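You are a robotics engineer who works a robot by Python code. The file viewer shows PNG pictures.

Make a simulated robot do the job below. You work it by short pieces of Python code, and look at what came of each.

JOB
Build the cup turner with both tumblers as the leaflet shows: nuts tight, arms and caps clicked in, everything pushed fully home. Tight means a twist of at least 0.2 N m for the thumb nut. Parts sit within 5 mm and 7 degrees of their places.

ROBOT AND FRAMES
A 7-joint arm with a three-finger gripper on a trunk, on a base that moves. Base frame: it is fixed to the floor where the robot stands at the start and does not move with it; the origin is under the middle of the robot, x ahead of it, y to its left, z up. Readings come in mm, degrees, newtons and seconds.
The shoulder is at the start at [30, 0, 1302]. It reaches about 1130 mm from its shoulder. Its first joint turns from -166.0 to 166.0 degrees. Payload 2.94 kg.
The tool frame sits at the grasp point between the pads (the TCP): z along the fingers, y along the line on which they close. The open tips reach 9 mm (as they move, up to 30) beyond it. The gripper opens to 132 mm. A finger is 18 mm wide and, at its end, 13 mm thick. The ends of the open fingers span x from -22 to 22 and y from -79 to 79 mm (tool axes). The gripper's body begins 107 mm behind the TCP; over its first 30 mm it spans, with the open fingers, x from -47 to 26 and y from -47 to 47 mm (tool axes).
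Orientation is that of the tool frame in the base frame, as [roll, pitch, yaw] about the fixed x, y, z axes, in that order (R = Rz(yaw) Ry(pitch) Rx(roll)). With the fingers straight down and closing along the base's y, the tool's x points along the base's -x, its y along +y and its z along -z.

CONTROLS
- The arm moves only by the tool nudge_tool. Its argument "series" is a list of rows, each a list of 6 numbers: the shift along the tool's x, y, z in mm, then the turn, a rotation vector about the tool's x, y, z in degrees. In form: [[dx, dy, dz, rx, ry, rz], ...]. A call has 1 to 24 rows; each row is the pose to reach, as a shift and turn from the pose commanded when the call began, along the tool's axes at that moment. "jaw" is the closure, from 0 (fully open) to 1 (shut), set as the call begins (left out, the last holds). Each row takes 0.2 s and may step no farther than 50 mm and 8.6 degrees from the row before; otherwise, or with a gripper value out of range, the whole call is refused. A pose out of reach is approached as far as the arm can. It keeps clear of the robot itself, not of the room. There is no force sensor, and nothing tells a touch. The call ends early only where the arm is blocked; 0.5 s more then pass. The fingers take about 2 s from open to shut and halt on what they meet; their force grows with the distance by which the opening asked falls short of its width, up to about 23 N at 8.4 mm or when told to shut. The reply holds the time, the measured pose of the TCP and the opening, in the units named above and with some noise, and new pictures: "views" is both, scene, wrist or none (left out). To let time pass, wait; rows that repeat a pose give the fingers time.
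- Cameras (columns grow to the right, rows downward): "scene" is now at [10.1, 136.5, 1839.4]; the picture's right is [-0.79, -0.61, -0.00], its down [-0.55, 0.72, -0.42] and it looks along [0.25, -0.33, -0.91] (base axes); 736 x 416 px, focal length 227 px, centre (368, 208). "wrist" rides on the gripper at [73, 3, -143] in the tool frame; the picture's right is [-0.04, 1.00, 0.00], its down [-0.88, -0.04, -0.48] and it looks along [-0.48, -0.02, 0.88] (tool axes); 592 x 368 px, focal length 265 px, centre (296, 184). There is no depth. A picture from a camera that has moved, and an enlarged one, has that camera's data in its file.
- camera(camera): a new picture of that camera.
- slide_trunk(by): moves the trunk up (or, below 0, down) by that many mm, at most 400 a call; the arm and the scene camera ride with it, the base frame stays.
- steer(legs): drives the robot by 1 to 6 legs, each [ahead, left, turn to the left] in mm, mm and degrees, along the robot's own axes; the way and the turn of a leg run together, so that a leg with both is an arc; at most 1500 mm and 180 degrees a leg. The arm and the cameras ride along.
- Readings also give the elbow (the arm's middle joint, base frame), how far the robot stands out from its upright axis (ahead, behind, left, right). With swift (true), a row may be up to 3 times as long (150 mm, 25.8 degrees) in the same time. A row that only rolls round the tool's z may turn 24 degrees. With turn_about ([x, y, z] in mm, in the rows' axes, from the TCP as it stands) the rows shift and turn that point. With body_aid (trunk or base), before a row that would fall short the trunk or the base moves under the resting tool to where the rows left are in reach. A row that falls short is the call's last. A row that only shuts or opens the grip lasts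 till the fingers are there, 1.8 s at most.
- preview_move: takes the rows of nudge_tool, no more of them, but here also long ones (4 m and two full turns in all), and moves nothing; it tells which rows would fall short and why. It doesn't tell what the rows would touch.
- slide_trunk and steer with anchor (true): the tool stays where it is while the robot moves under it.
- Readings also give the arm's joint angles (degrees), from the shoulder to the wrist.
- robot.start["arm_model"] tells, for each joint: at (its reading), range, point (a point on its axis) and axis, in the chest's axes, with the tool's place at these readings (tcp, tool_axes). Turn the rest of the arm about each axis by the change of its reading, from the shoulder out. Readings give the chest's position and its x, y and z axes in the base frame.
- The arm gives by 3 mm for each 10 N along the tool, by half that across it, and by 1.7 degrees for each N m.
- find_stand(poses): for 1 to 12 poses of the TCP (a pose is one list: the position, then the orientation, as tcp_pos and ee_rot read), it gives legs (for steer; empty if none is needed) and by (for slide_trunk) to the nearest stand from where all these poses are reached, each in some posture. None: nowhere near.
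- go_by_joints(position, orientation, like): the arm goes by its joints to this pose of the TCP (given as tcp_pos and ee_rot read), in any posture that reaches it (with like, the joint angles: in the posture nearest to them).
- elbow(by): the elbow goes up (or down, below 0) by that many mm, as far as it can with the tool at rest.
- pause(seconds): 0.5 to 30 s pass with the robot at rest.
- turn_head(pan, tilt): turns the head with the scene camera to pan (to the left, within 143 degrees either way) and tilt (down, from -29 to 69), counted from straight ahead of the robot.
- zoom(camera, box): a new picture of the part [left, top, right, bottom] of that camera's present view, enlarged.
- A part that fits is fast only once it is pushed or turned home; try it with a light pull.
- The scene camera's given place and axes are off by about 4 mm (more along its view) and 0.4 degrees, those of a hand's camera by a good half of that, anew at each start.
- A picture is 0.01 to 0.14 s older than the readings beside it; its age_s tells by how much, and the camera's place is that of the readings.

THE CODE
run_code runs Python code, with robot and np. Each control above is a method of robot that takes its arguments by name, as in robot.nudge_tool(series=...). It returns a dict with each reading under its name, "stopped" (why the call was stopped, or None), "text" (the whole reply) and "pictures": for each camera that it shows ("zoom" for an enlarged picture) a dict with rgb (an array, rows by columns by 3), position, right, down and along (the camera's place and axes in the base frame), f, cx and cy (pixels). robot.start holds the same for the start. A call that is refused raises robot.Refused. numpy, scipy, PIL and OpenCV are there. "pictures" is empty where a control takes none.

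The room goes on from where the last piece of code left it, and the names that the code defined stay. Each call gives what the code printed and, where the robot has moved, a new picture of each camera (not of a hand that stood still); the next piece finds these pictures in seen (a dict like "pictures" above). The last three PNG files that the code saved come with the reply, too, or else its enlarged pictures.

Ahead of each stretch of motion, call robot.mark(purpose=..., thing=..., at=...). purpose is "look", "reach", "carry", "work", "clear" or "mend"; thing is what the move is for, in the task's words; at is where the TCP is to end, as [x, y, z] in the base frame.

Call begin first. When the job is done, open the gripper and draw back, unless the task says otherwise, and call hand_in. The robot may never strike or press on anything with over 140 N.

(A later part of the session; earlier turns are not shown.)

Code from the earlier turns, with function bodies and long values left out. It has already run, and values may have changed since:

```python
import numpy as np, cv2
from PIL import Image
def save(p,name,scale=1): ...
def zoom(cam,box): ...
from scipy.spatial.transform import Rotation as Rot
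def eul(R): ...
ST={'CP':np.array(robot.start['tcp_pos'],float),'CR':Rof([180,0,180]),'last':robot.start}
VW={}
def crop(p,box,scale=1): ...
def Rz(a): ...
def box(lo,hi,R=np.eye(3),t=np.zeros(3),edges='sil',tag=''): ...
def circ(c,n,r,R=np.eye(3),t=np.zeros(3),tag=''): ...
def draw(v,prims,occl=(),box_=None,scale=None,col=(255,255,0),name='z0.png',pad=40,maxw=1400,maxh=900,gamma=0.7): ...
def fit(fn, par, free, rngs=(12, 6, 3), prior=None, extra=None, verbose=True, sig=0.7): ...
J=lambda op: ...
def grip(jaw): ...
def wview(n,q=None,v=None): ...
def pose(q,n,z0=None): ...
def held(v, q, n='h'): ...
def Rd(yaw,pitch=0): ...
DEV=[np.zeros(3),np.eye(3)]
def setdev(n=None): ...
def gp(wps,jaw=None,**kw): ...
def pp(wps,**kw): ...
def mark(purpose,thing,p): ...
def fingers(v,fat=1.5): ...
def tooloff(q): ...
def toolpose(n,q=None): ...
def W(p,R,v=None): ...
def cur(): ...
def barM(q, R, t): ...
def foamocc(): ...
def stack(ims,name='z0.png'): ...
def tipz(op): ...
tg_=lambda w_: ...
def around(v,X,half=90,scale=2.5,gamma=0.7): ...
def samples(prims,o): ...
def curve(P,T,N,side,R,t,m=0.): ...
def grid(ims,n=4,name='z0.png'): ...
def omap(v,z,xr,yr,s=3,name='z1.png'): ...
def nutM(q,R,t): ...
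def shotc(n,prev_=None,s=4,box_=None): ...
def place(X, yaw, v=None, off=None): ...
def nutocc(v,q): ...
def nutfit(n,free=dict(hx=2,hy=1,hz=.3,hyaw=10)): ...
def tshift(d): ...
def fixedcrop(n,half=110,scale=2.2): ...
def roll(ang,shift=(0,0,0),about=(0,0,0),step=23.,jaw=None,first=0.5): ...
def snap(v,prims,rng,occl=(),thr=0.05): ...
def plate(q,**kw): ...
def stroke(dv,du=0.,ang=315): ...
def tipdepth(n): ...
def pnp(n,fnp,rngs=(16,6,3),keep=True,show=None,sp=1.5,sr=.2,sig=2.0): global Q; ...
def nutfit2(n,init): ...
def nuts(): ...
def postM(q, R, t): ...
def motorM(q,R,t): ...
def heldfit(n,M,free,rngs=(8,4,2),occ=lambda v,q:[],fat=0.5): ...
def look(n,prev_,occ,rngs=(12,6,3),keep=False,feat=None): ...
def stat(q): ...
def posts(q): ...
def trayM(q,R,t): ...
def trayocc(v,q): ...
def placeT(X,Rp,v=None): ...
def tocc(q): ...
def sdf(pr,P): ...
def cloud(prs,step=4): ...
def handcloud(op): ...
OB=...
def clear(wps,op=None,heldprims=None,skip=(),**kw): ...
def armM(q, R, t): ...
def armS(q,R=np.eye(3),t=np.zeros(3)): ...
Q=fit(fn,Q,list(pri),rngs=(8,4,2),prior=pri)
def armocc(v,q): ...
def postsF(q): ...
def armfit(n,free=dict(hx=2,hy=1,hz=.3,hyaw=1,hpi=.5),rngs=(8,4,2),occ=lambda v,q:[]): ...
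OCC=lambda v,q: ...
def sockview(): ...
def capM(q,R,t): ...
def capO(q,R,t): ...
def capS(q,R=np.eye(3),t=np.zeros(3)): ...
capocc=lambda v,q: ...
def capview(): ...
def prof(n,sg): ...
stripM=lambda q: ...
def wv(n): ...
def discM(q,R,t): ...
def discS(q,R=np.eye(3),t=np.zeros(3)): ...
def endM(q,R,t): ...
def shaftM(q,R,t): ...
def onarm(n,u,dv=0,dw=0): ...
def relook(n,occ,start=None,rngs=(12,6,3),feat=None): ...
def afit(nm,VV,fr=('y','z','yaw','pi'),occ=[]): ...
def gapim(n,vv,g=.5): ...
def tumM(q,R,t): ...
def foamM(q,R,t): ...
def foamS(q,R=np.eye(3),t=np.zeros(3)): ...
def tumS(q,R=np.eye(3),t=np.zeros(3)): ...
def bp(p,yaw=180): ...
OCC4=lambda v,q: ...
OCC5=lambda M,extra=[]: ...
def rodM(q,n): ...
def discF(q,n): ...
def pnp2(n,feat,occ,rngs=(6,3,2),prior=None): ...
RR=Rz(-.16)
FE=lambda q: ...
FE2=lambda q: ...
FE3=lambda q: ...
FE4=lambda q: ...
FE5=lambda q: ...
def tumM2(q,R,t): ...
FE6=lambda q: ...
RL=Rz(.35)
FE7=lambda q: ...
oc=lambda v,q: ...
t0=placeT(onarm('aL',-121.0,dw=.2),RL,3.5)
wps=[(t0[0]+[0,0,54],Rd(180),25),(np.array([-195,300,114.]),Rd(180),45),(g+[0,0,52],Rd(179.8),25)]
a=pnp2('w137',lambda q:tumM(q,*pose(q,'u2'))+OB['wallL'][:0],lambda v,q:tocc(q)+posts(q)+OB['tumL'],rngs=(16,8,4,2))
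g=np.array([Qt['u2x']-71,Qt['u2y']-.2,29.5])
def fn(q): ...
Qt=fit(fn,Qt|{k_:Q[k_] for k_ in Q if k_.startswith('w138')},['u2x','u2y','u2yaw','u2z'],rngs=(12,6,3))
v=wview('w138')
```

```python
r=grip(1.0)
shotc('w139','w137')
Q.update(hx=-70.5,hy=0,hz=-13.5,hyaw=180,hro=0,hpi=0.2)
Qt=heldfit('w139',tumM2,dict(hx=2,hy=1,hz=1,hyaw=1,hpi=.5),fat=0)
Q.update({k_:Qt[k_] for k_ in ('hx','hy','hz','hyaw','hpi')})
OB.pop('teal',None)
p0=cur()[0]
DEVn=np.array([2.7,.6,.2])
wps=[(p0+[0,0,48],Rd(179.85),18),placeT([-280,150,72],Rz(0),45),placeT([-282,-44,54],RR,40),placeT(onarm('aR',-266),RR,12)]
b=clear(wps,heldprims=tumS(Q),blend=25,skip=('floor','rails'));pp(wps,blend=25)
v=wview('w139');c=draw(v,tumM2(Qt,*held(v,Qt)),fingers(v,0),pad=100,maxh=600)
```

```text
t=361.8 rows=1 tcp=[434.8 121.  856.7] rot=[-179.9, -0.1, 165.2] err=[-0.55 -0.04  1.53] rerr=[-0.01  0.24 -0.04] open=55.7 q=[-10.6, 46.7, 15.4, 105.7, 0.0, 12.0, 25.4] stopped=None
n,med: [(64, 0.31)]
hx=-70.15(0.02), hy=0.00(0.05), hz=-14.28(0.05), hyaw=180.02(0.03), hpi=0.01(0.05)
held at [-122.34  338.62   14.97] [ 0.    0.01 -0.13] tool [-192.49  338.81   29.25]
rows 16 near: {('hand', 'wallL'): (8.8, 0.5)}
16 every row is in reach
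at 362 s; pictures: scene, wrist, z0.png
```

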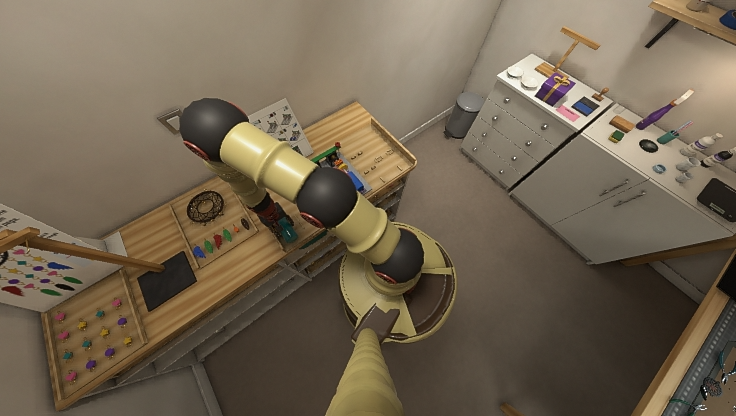

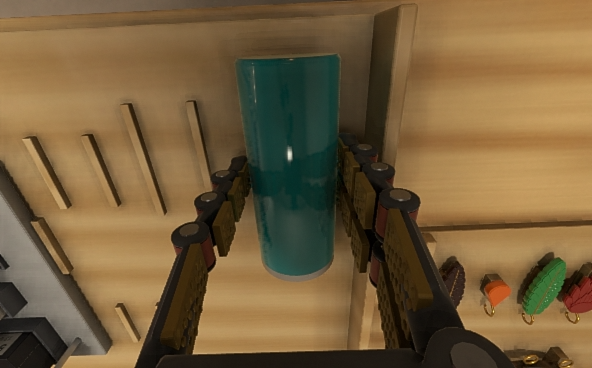

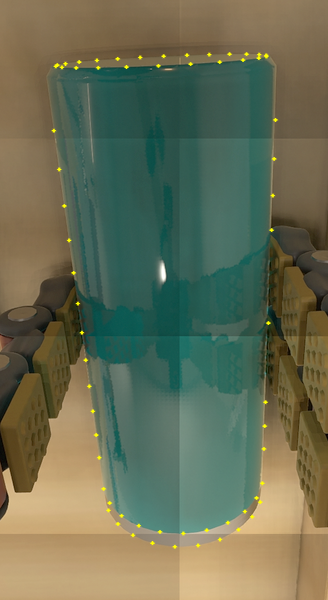

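```python
DEV[0]=np.array([2.4,-.3,-.1])
p0=cur()[0]
wps=[(p0+[0,0,48],cur()[1],18),placeT([-280,150,72],Rz(0),45),placeT([-282,-44,54],RR,40),placeT(onarm('aR',-266),RR,12)]
mark('carry','teal tumbler',placeT(onarm('aR',-121),RR)[0])
r=gp(wps,blend=25)
shotc('w140','w118')
FE8=lambda q:foamM(q,*pose(q,'fR'))+tumM2(q,*pose(q,'uL'))
oc=lambda v,q:tocc(q)+posts(q)+tumS(q,*held(v,q))+OB['discL']+OB['discR']
a=pnp2('w140',FE8,oc,rngs=(16,8,4,2))
Qt=heldfit('w140',tumM2,dict(hx=2,hy=1,hz=1,hyaw=1,hpi=1),fat=0)
R,t=pose(Q,'fR');print(onarm('aR',-266),t+R@[-100,0,0])
v=wview('w140');c=draw(v,a[1]+tumM2(Qt,*held(v,Qt)),fingers(v,0)+tocc(Q),box_=[500,150,2368,1472],maxh=850)
```

```text
t=366.0 rows=16 tcp=[ 198.  -220.4  891.3] rot=[180.0, 0.0, 165.2] err=[-1.17  0.34  1.63] rerr=[ 0.07  0.12 -0.01] open=55.7 q=[42.8, 31.2, 27.2, 122.8, -2.4, -1.5, -25.6] stopped=None
n,med: [(49, 0.31)]
w140x=2.34(0.11), w140y=-1.73(0.13), w140z=1.59(0.19), w140a=0.54(0.04), w140b=0.92(0.10), w140c=0.06(0.05)
n,med: [(64, 0.29)]
hx=-70.17(0.03), hy=0.03(0.05), hz=-14.30(0.05), hyaw=180.01(0.03), hpi=0.04(0.07)
held at [-266.26  -52.79   50.33] [0.48 0.9  0.07] tool [-336.21  -52.96   65.67]
[-266.    -51.75   49.7 ] [-256.99  -51.43   49.89]
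at 366 s; pictures: scene, wrist, z0.png
```

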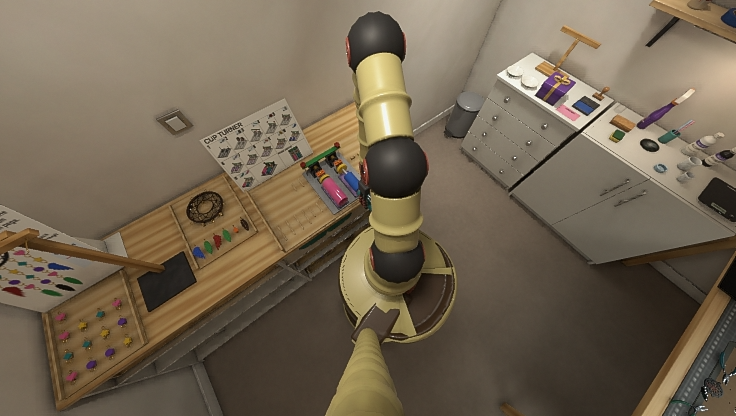

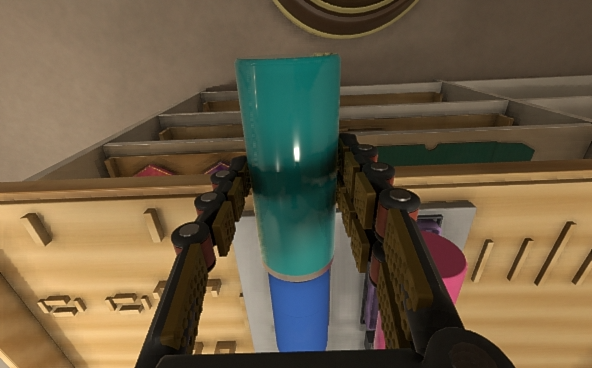

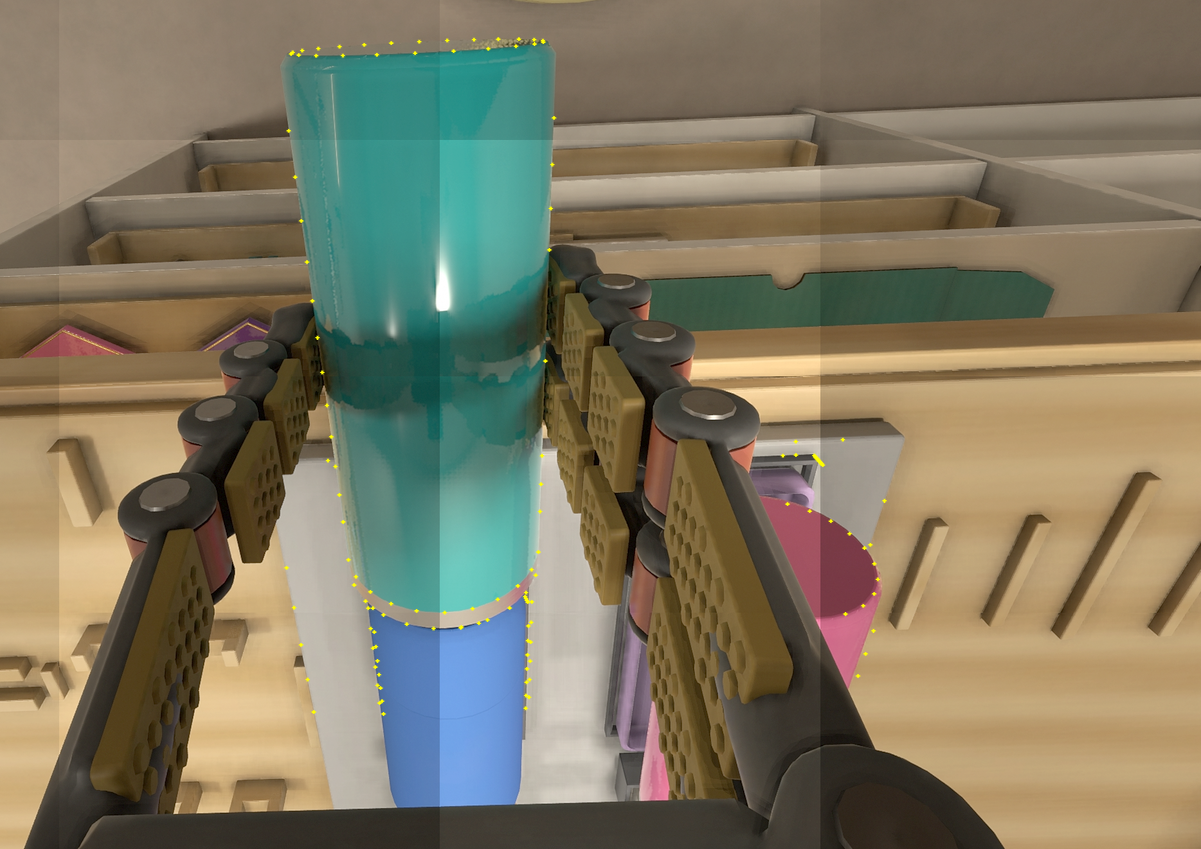

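```python
Q.update(w140a=.15,w140b=.15,w140c=-.18,w140x=2.3,w140y=-.7,w140z=0.)
def fn(q):
    v=wview('w140',q);R,t=pose(q,'fR')
    return [(v,plate(q)+FE8(q)+[circ([-66,0,0],[1,0,0],25,R,t)],fingers(v,.3)+tocc(q)+tumS(q,*held(v,q)))]
q=fit(fn,Q,['w140x','w140y','w140z'],rngs=(10,5,2));Q.update({k_:q[k_] for k_ in ['w140x','w140y','w140z']})
v=wview('w140');print(held(v,Qt)[1],eul(held(v,Qt)[0]))
c=draw(*fn(Q)[0],box_=[800,700,2000,1472],maxh=850)
```

```text
n,med: [(65, 0.82)]
w140x=1.80(0.08), w140y=-0.17(0.04), w140z=0.40(0.10)
[-266.61  -51.63   50.07] [ 0.09  0.13 -0.17]
at 366 s; pictures: z0.png
```

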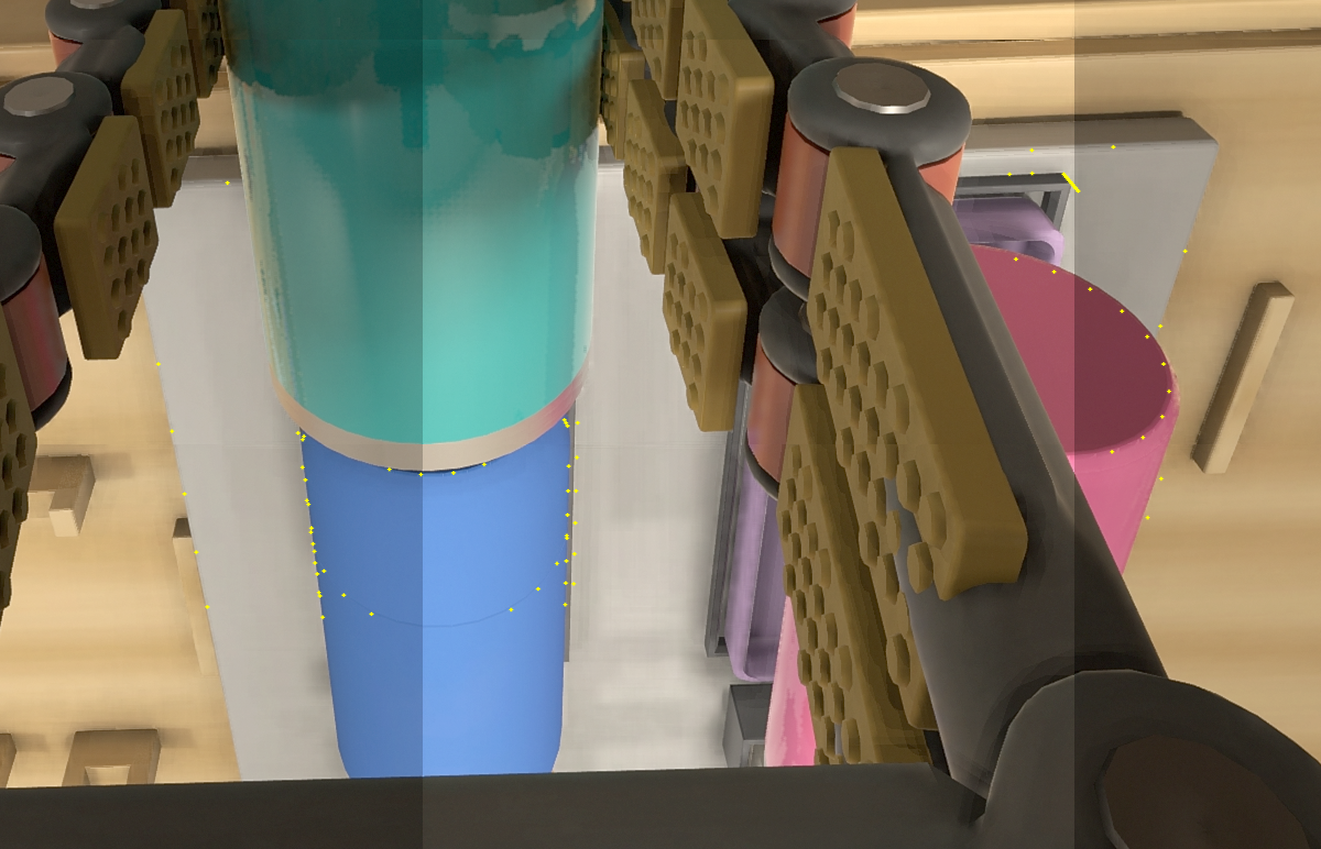

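```python
Q.update({k_:Qt[k_] for k_ in ('hx','hy','hz','hyaw','hpi')})
DEV[0]=np.array([2.1,-.5,.4]);DEV[1]=Rot.from_rotvec(np.radians([0.15,.15,-.18])).as_matrix()
r=gp([placeT(onarm('aR',-260,dw=.1,dv=.15),RR,3),placeT(onarm('aR',-244,dw=.1,dv=.15),RR,4),placeT(onarm('aR',-230,dw=.1,dv=.15),RR,7)],blend=1)
shotc('w141','w140')
Qt=heldfit('w141',tumM2,dict(hx=2,hy=1,hz=1,hyaw=1,hpi=1),fat=0,rngs=(16,8,4,2))
err=np.array(r['tcp_pos'])-ST['CP']
if abs(Qt['hx']-Q['hx'])<.7 and np.linalg.norm(err[:2])<3 and not r['stopped']:
    r=gp([placeT(onarm('aR',-133,dw=.1,dv=.15),RR,12)])
    shotc('w142','w122')
    FE9=lambda q:stat(q)+tumM2(q,*pose(q,'uL'))+discF(q,'dL')+discF(q,'dR')
    oc=lambda v,q:tocc(q)+posts(q)+tumS(q,*held(v,q))
    a=pnp2('w142',FE9,oc,rngs=(20,10,5,2))
    Qt=heldfit('w142',tumM2,dict(hx=2,hy=1,hz=1,hyaw=1,hpi=1),fat=0,rngs=(16,8,4,2))
    v=wview('w142');c=draw(v,a[1]+tumM2(Qt,*held(v,Qt)),fingers(v,0)+tocc(Q),box_=[500,150,2300,1472],maxh=850)
else: save(VW['w141'],'z0.png',.5)
```

```text
t=368.3 rows=10 tcp=[ 234.5 -229.8  891. ] rot=[180.0, 0.0, 165.2] err=[ 0.19 -0.06  1.72] rerr=[ 0.18  0.22 -0.02] open=55.7 q=[40.2, 33.6, 24.3, 119.9, 1.7, 2.0, -27.1] stopped=None
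n,med: [(63, 0.25)]
hx=-70.18(0.02), hy=0.07(0.05), hz=-14.22(0.05), hyaw=179.99(0.03), hpi=-0.06(0.05)
held at [-230.29  -51.41   49.88] [ 0.   -0.1  -0.18] tool [-300.48  -51.13   64.04]
t=370.7 rows=10 tcp=[ 327.7 -253.2  892.5] rot=[180.0, 0.0, 165.2] err=[-0.33  1.55  3.1 ] rerr=[ 0.18  0.22 -0.02] open=55.7 q=[35.4, 38.8, 20.0, 109.0, 0.5, 12.0, -21.1] stopped=None
n,med: [(148, 0.44)]
w142x=1.89(0.04), w142y=-0.44(0.05), w142z=0.78(0.07), w142a=0.74(0.04), w142b=0.27(0.03), w142c=-0.23(0.02)
n,med: [(57, 0.96)]
hx=-71.34(0.04), hy=0.29(0.07), hz=-14.15(0.07), hyaw=179.72(0.05), hpi=-2.43(0.09)
held at [-132.07  -52.1    50.18] [ 0.59 -2.35 -0.53] tool [-203.38  -51.67   64.43]
at 371 s; pictures: scene, wrist, z0.png
```

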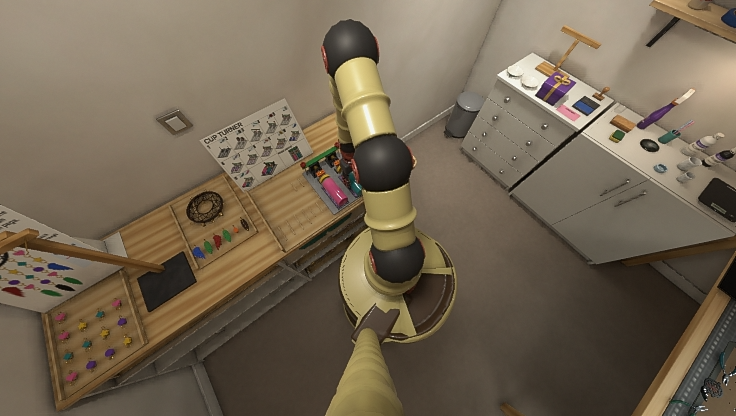

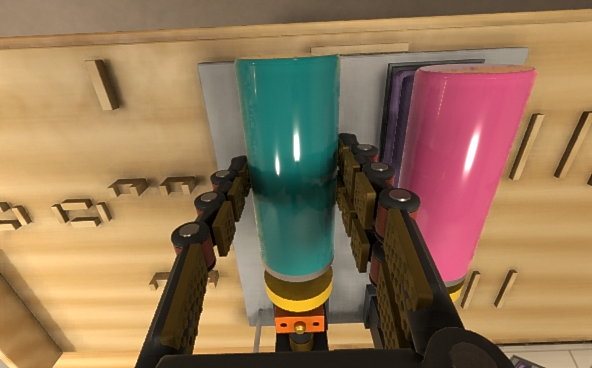

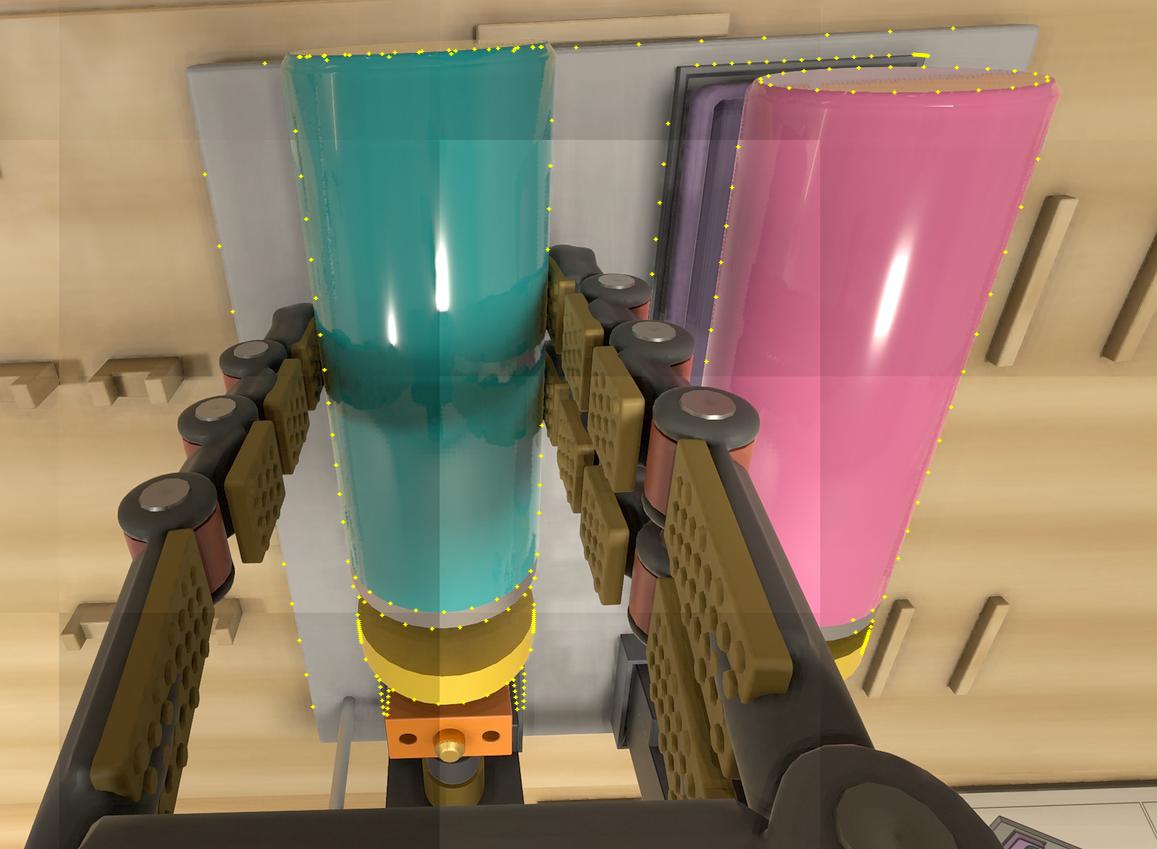

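```python
Qt=heldfit('w142',tumM2,dict(hx=2,hy=1,hz=1,hyaw=1,hpi=1),fat=0,rngs=(5,3,2))
ims=[(255*(crop(VW[n],[900,180,1450,1150],.8)['rgb']/255.)**.7).astype(np.uint8) for n in ('w141','w142')];grid(ims,2)
```

```text
n,med: [(63, 0.26)]
hx=-70.18(0.03), hy=0.07(0.05), hz=-14.15(0.05), hyaw=180.01(0.03), hpi=-0.09(0.06)
held at [-133.22  -51.86   50.18] [ 0.59 -0.02 -0.21] tool [-203.38  -51.67   64.43]
at 371 s; pictures: z0.png
```

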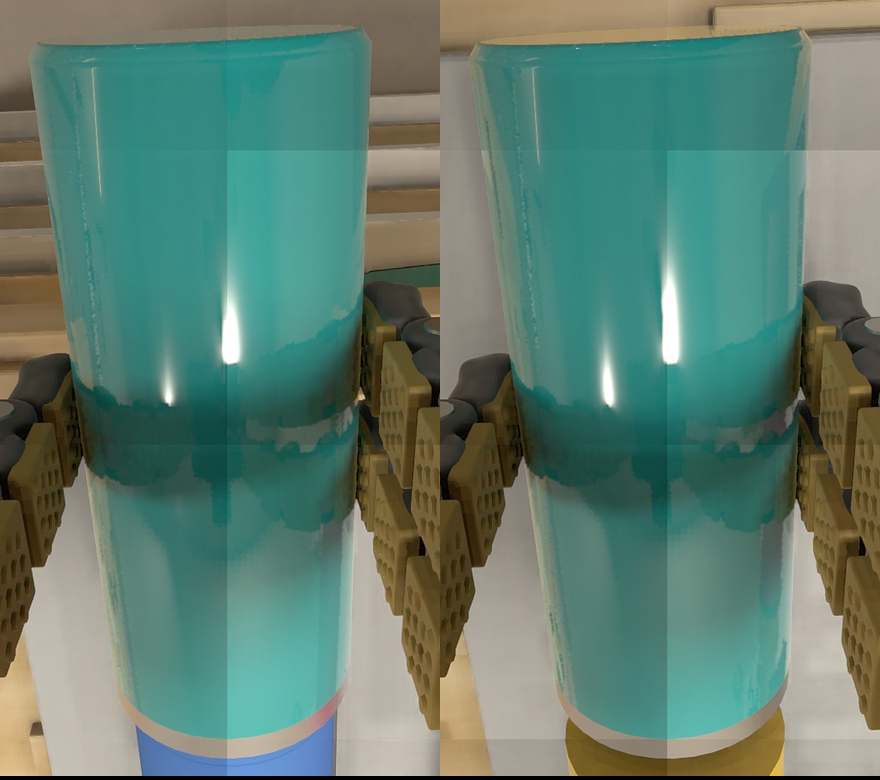

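```python
mark('work','teal tumbler (push home)',placeT(onarm('aR',-121),RR)[0])
r=gp([placeT(onarm('aR',-117.6,dw=0,dv=.15),RR,3.5)])
shotc('w143','w142');Q['w143x']-=4;Q['w143a']=.3
a=pnp2('w143',FE9,oc,rngs=(12,6,3,2))
Qt=heldfit('w143',tumM2,dict(hx=2,hy=1,hz=1,hyaw=1,hpi=1),fat=0,rngs=(5,3,2))
v=wview('w143');c=draw(v,a[1]+tumM2(Qt,*held(v,Qt)),fingers(v,0)+tocc(Q),box_=[500,100,2300,1472],maxh=850)
```

```text
t=372.0 rows=6 tcp=[ 337.8 -257.6  891.9] rot=[179.9, -0.2, 165.3] err=[-5.11  1.13  2.59] rerr=[0.33 0.39 0.08] open=55.7 q=[34.8, 39.7, 19.4, 107.2, 0.3, 13.7, -20.3] stopped=None
n,med: [(190, 0.21)]
w143x=-2.12(0.03), w143y=-0.58(0.04), w143z=0.75(0.06), w143a=0.88(0.04), w143b=0.41(0.02), w143c=-0.17(0.01)
n,med: [(62, 0.17)]
hx=-70.20(0.02), hy=0.09(0.04), hz=-14.10(0.05), hyaw=179.99(0.03), hpi=-0.17(0.06)
held at [-121.85  -51.96   49.92] [ 0.73  0.05 -0.17] tool [-192.    -51.86   64.3 ]
at 372 s; pictures: scene, wrist, z0.png
```

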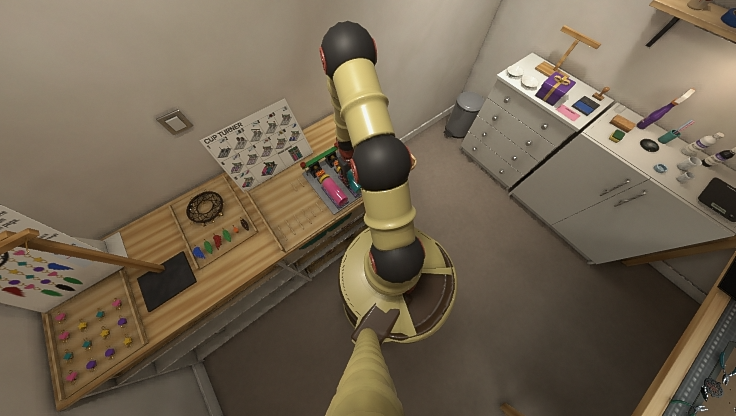

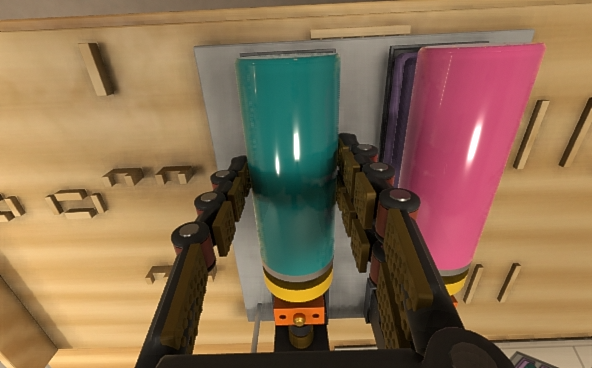

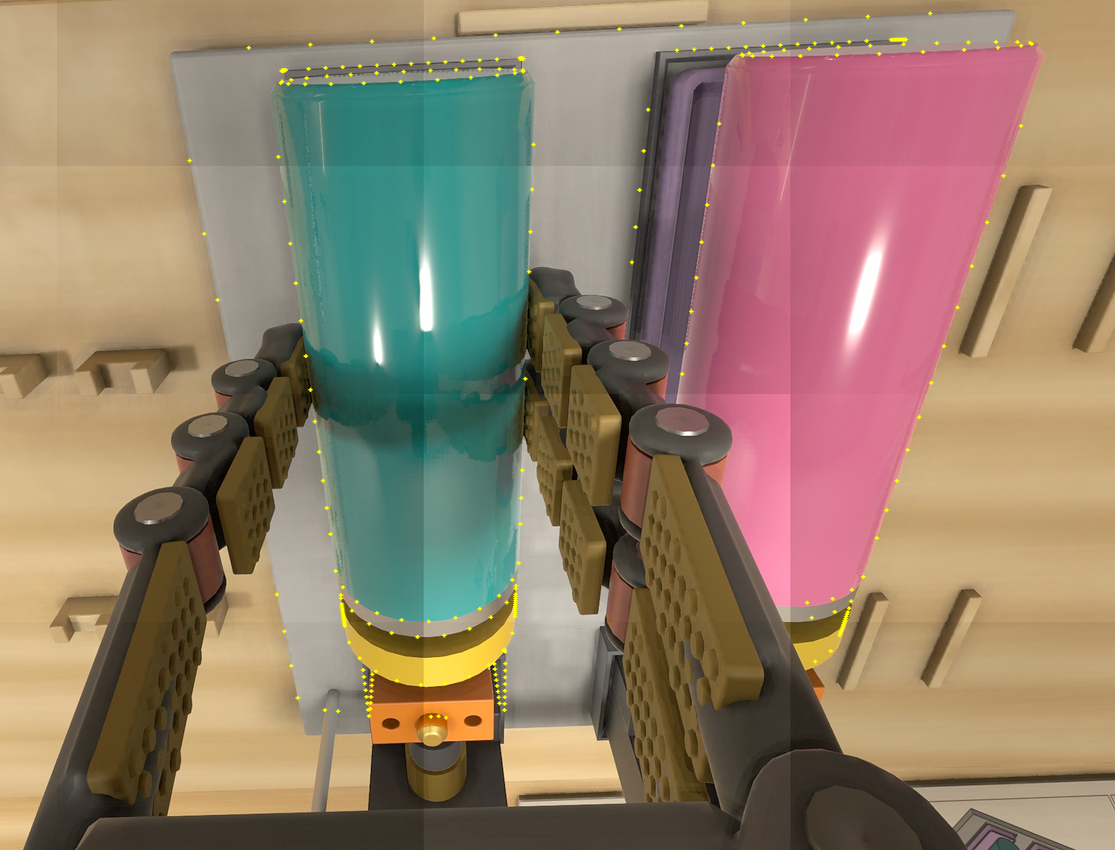

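```python
Q.update(uRx=-121.9,uRy=-52.,uRz=49.6,uRyaw=-.17,uRpi=0.);OB['tumR']=tumS(Q,*pose(Q,'uR'))
t0=placeT(onarm('aR',-120.6,dw=0,dv=.15),RR,3.5)
pf=np.array([-110,0,185.])
mark('clear','teal tumbler',pf)
r=gp([t0],jaw=J(66))
w1=[(t0[0]+[0,0,52],t0[1],22)];w2=[(pf,Rd(180),35)]
b=clear(w1,op=66)
r=gp(w1)
b=clear(w2,op=132)
r=gp(w2,jaw=0.0)
shotc('w144','w142');Q['w144a']=.2
FEa=lambda q:stat(q)
occA=lambda v,q:tocc(q)+posts(q)+OB['tumL']+OB['tumR']+OB['discL']+OB['discR']+OB['capL']+OB['capR']+OB['armL']+OB['armR']
a=pnp2('w144',FEa,occA,rngs=(12,6,3,2))
c=crop(VW['w144'],[600,0,1800,1200],1.1);Image.fromarray((255*(c['rgb']/255.)**.7).astype(np.uint8)).save('z0.png')
```

```text
t=373.0 rows=1 tcp=[ 341.  -256.9  890.6] rot=[-179.9, 0.0, 165.2] err=[0.99 1.05 1.29] rerr=[ 0.09  0.25 -0.02] open=66.1 q=[34.7, 39.5, 19.6, 107.4, -0.3, 13.1, -19.6] stopped=None
rows 4 near: {('hand', 'foamR'): (7.6, 0.5), ('hand', 'tumR'): (4.2, 1.0)}
t=374.1 rows=4 tcp=[ 339.9 -257.9  942.3] rot=[-179.9, 0.0, 165.2] err=[-0.04  0.06  0.99] rerr=[ 0.09  0.25 -0.02] open=66.1 q=[34.8, 33.7, 18.1, 110.2, -0.2, 17.5, -19.8] stopped=None
rows 5 near: {}
t=375.7 rows=5 tcp=[ 431.1 -228.8 1011.7] rot=[-179.9, -0.1, 165.1] err=[-0.07 -0.26  1.21] rerr=[ 0.1  0.3 -0.3] open=132.0 q=[27.0, 32.6, 13.0, 103.7, -0.2, 30.4, -11.9] stopped=None
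n,med: [(375, 0.36)]
w144x=1.67(0.17), w144y=-1.13(0.13), w144z=-0.46(0.09), w144a=0.09(0.04), w144b=0.05(0.06), w144c=-0.44(0.02)
at 376 s; pictures: scene, wrist, z0.png
```

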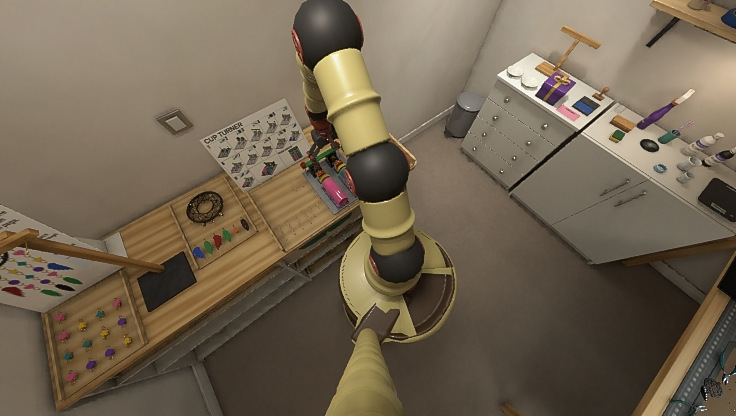

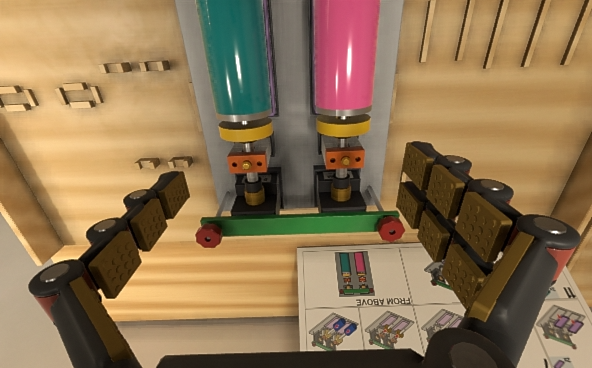

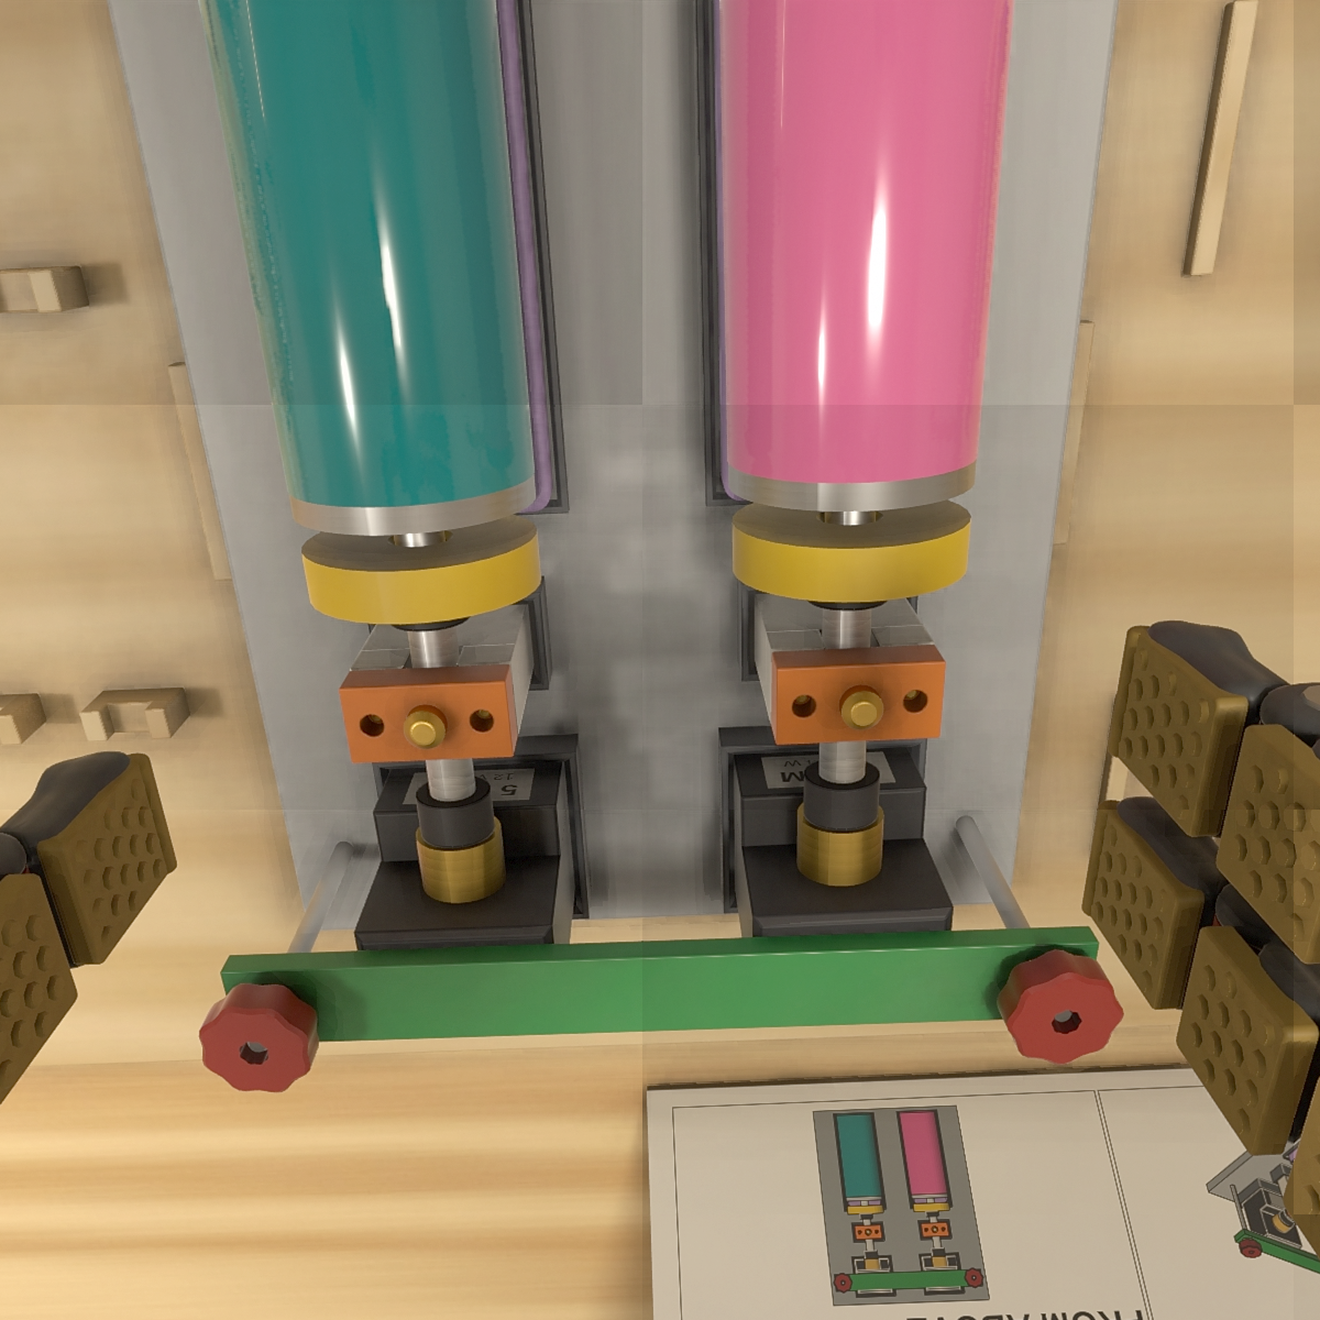

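```python
v=wview('w144')
def one(M,nm,fr,occ=[],rngs=(5,3,2),pr=None):
    def fn(q): return [(v,M(q,*pose(q,nm)),fingers(v)+occ)]
    q=dict(Q)
    for k_ in fr: q.setdefault(nm+k_,0.)
    q=fit(fn,q,[nm+k_ for k_ in fr],rngs=rngs,prior=pr);return q,fn(q)[0]
out=[]
for nm in('uL','uR'): out.append(one(lambda q,R,t:tumM2(q,R,t)[:3],nm,['x','y','z','yaw','pi'])[1])
for nm in('dL','dR'): out.append(one(lambda q,R,t:discM(q,R,t)[:1],nm,['x','y','yaw'],OB['tumL']+OB['tumR'])[1])
for nm in('cL','cR'): out.append(one(capM,nm,['x','y','z','yaw'],capO(Q,*pose(Q,nm)))[1])
print('nuts before',Q['nLyaw'],Q['nRyaw'],Q['nLz'],Q['nRz'])
for nm in('nL','nR'): out.append(one(nutM,nm,['x','y','yaw'])[1])
ims=[draw(*a,name=None,pad=15,maxw=345,maxh=345)['drawn'] for a in out[2:]]
grid(ims,3)
Z=[zoom('wrist',[222,135,282,210]),zoom('wrist',[315,132,375,207])]
grid([np.array(Image.fromarray((255*(np.array(z['rgb'])/255.)**.6).astype(np.uint8)).resize((1184,736),Image.LANCZOS))[:,290:900] for z in Z],2,'z1.png')
```

```text
n,med: [(40, 0.16)]
uLx=-121.51(0.14), uLy=50.67(0.11), uLz=48.57(0.44), uLyaw=0.33(0.10), uLpi=0.01(0.33)
n,med: [(42, 0.13)]
uRx=-120.91(0.13), uRy=-51.74(0.12), uRz=48.11(0.43), uRyaw=-0.26(0.10), uRpi=-0.29(0.31)
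n,med: [(52, 0.46)]
dLx=-107.51(0.04), dLy=50.91(0.04), dLyaw=0.30(0.15)
n,med: [(51, 0.16)]
dRx=-107.16(0.05), dRy=-51.77(0.04), dRyaw=-0.29(0.16)
n,med: [(120, 0.22)]
cLx=-73.25(0.13), cLy=51.74(0.06), cLz=57.33(0.31), cLyaw=89.98(0.14)
n,med: [(120, 0.22)]
cRx=-73.22(0.14), cRy=-52.25(0.08), cRz=57.59(0.33), cRyaw=89.95(0.14)
nuts before 4 16.373053144700158 83.6 84.60970649028262
n,med: [(86, 0.28)]
nLx=-0.01(0.04), nLy=100.10(0.04), nLyaw=4.00(0.54)
n,med: [(86, 0.23)]
nRx=-0.75(0.04), nRy=-99.81(0.04), nRyaw=16.21(0.55)
at 376 s; pictures: z0.png, z1.png
```

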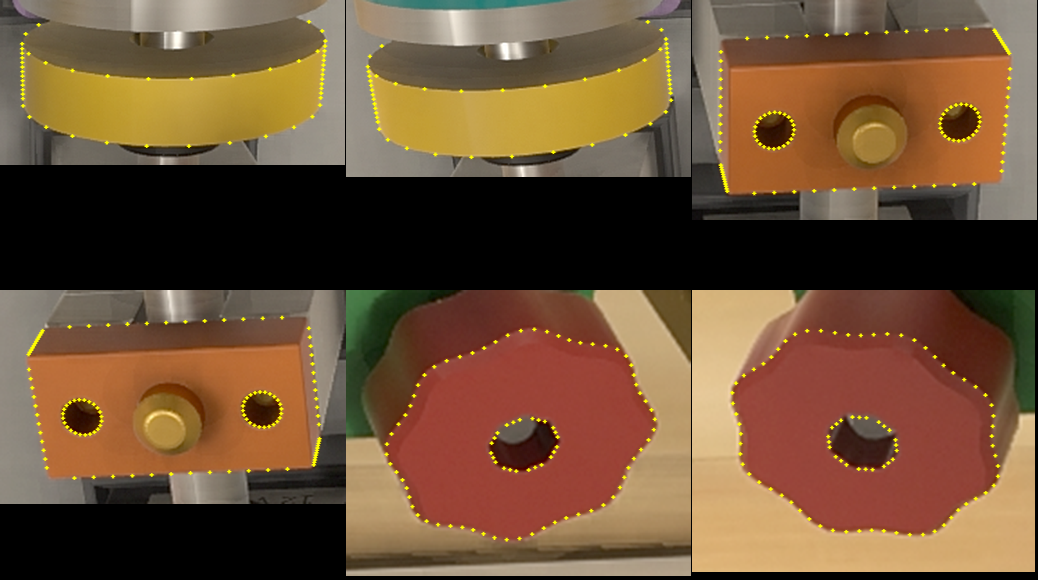

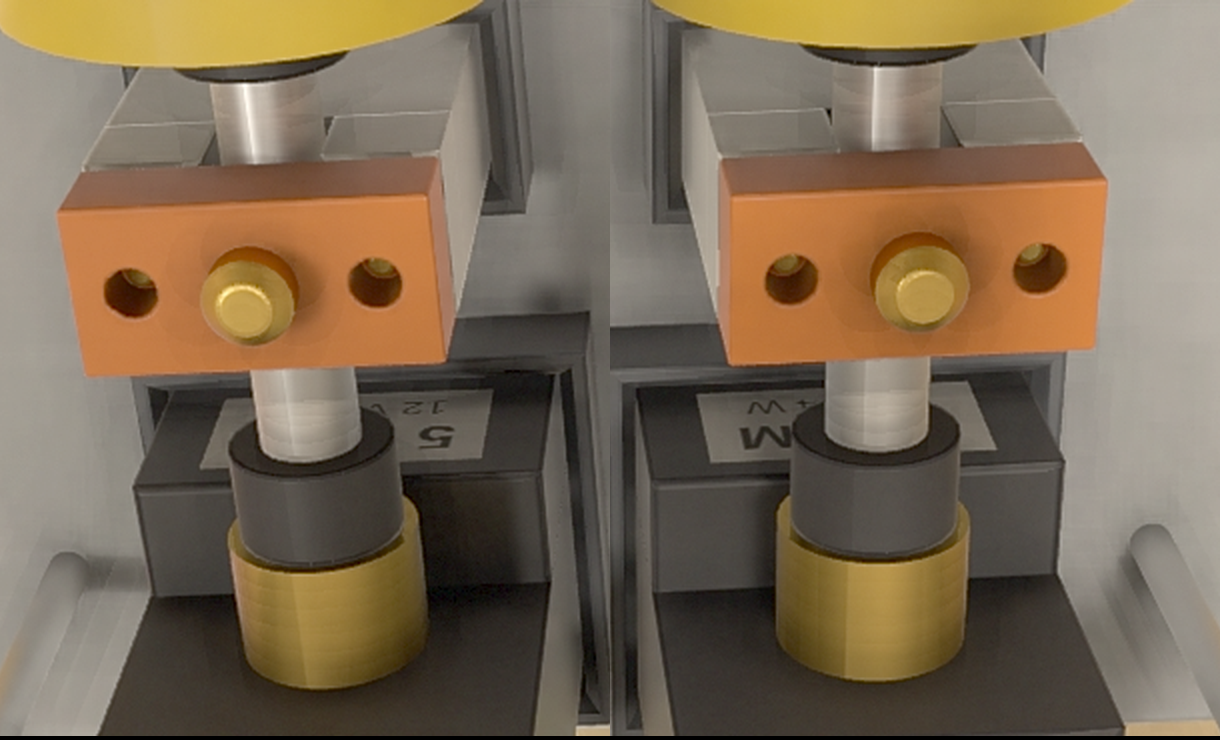

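Request:
hand_in()

```text
Handed in.
```

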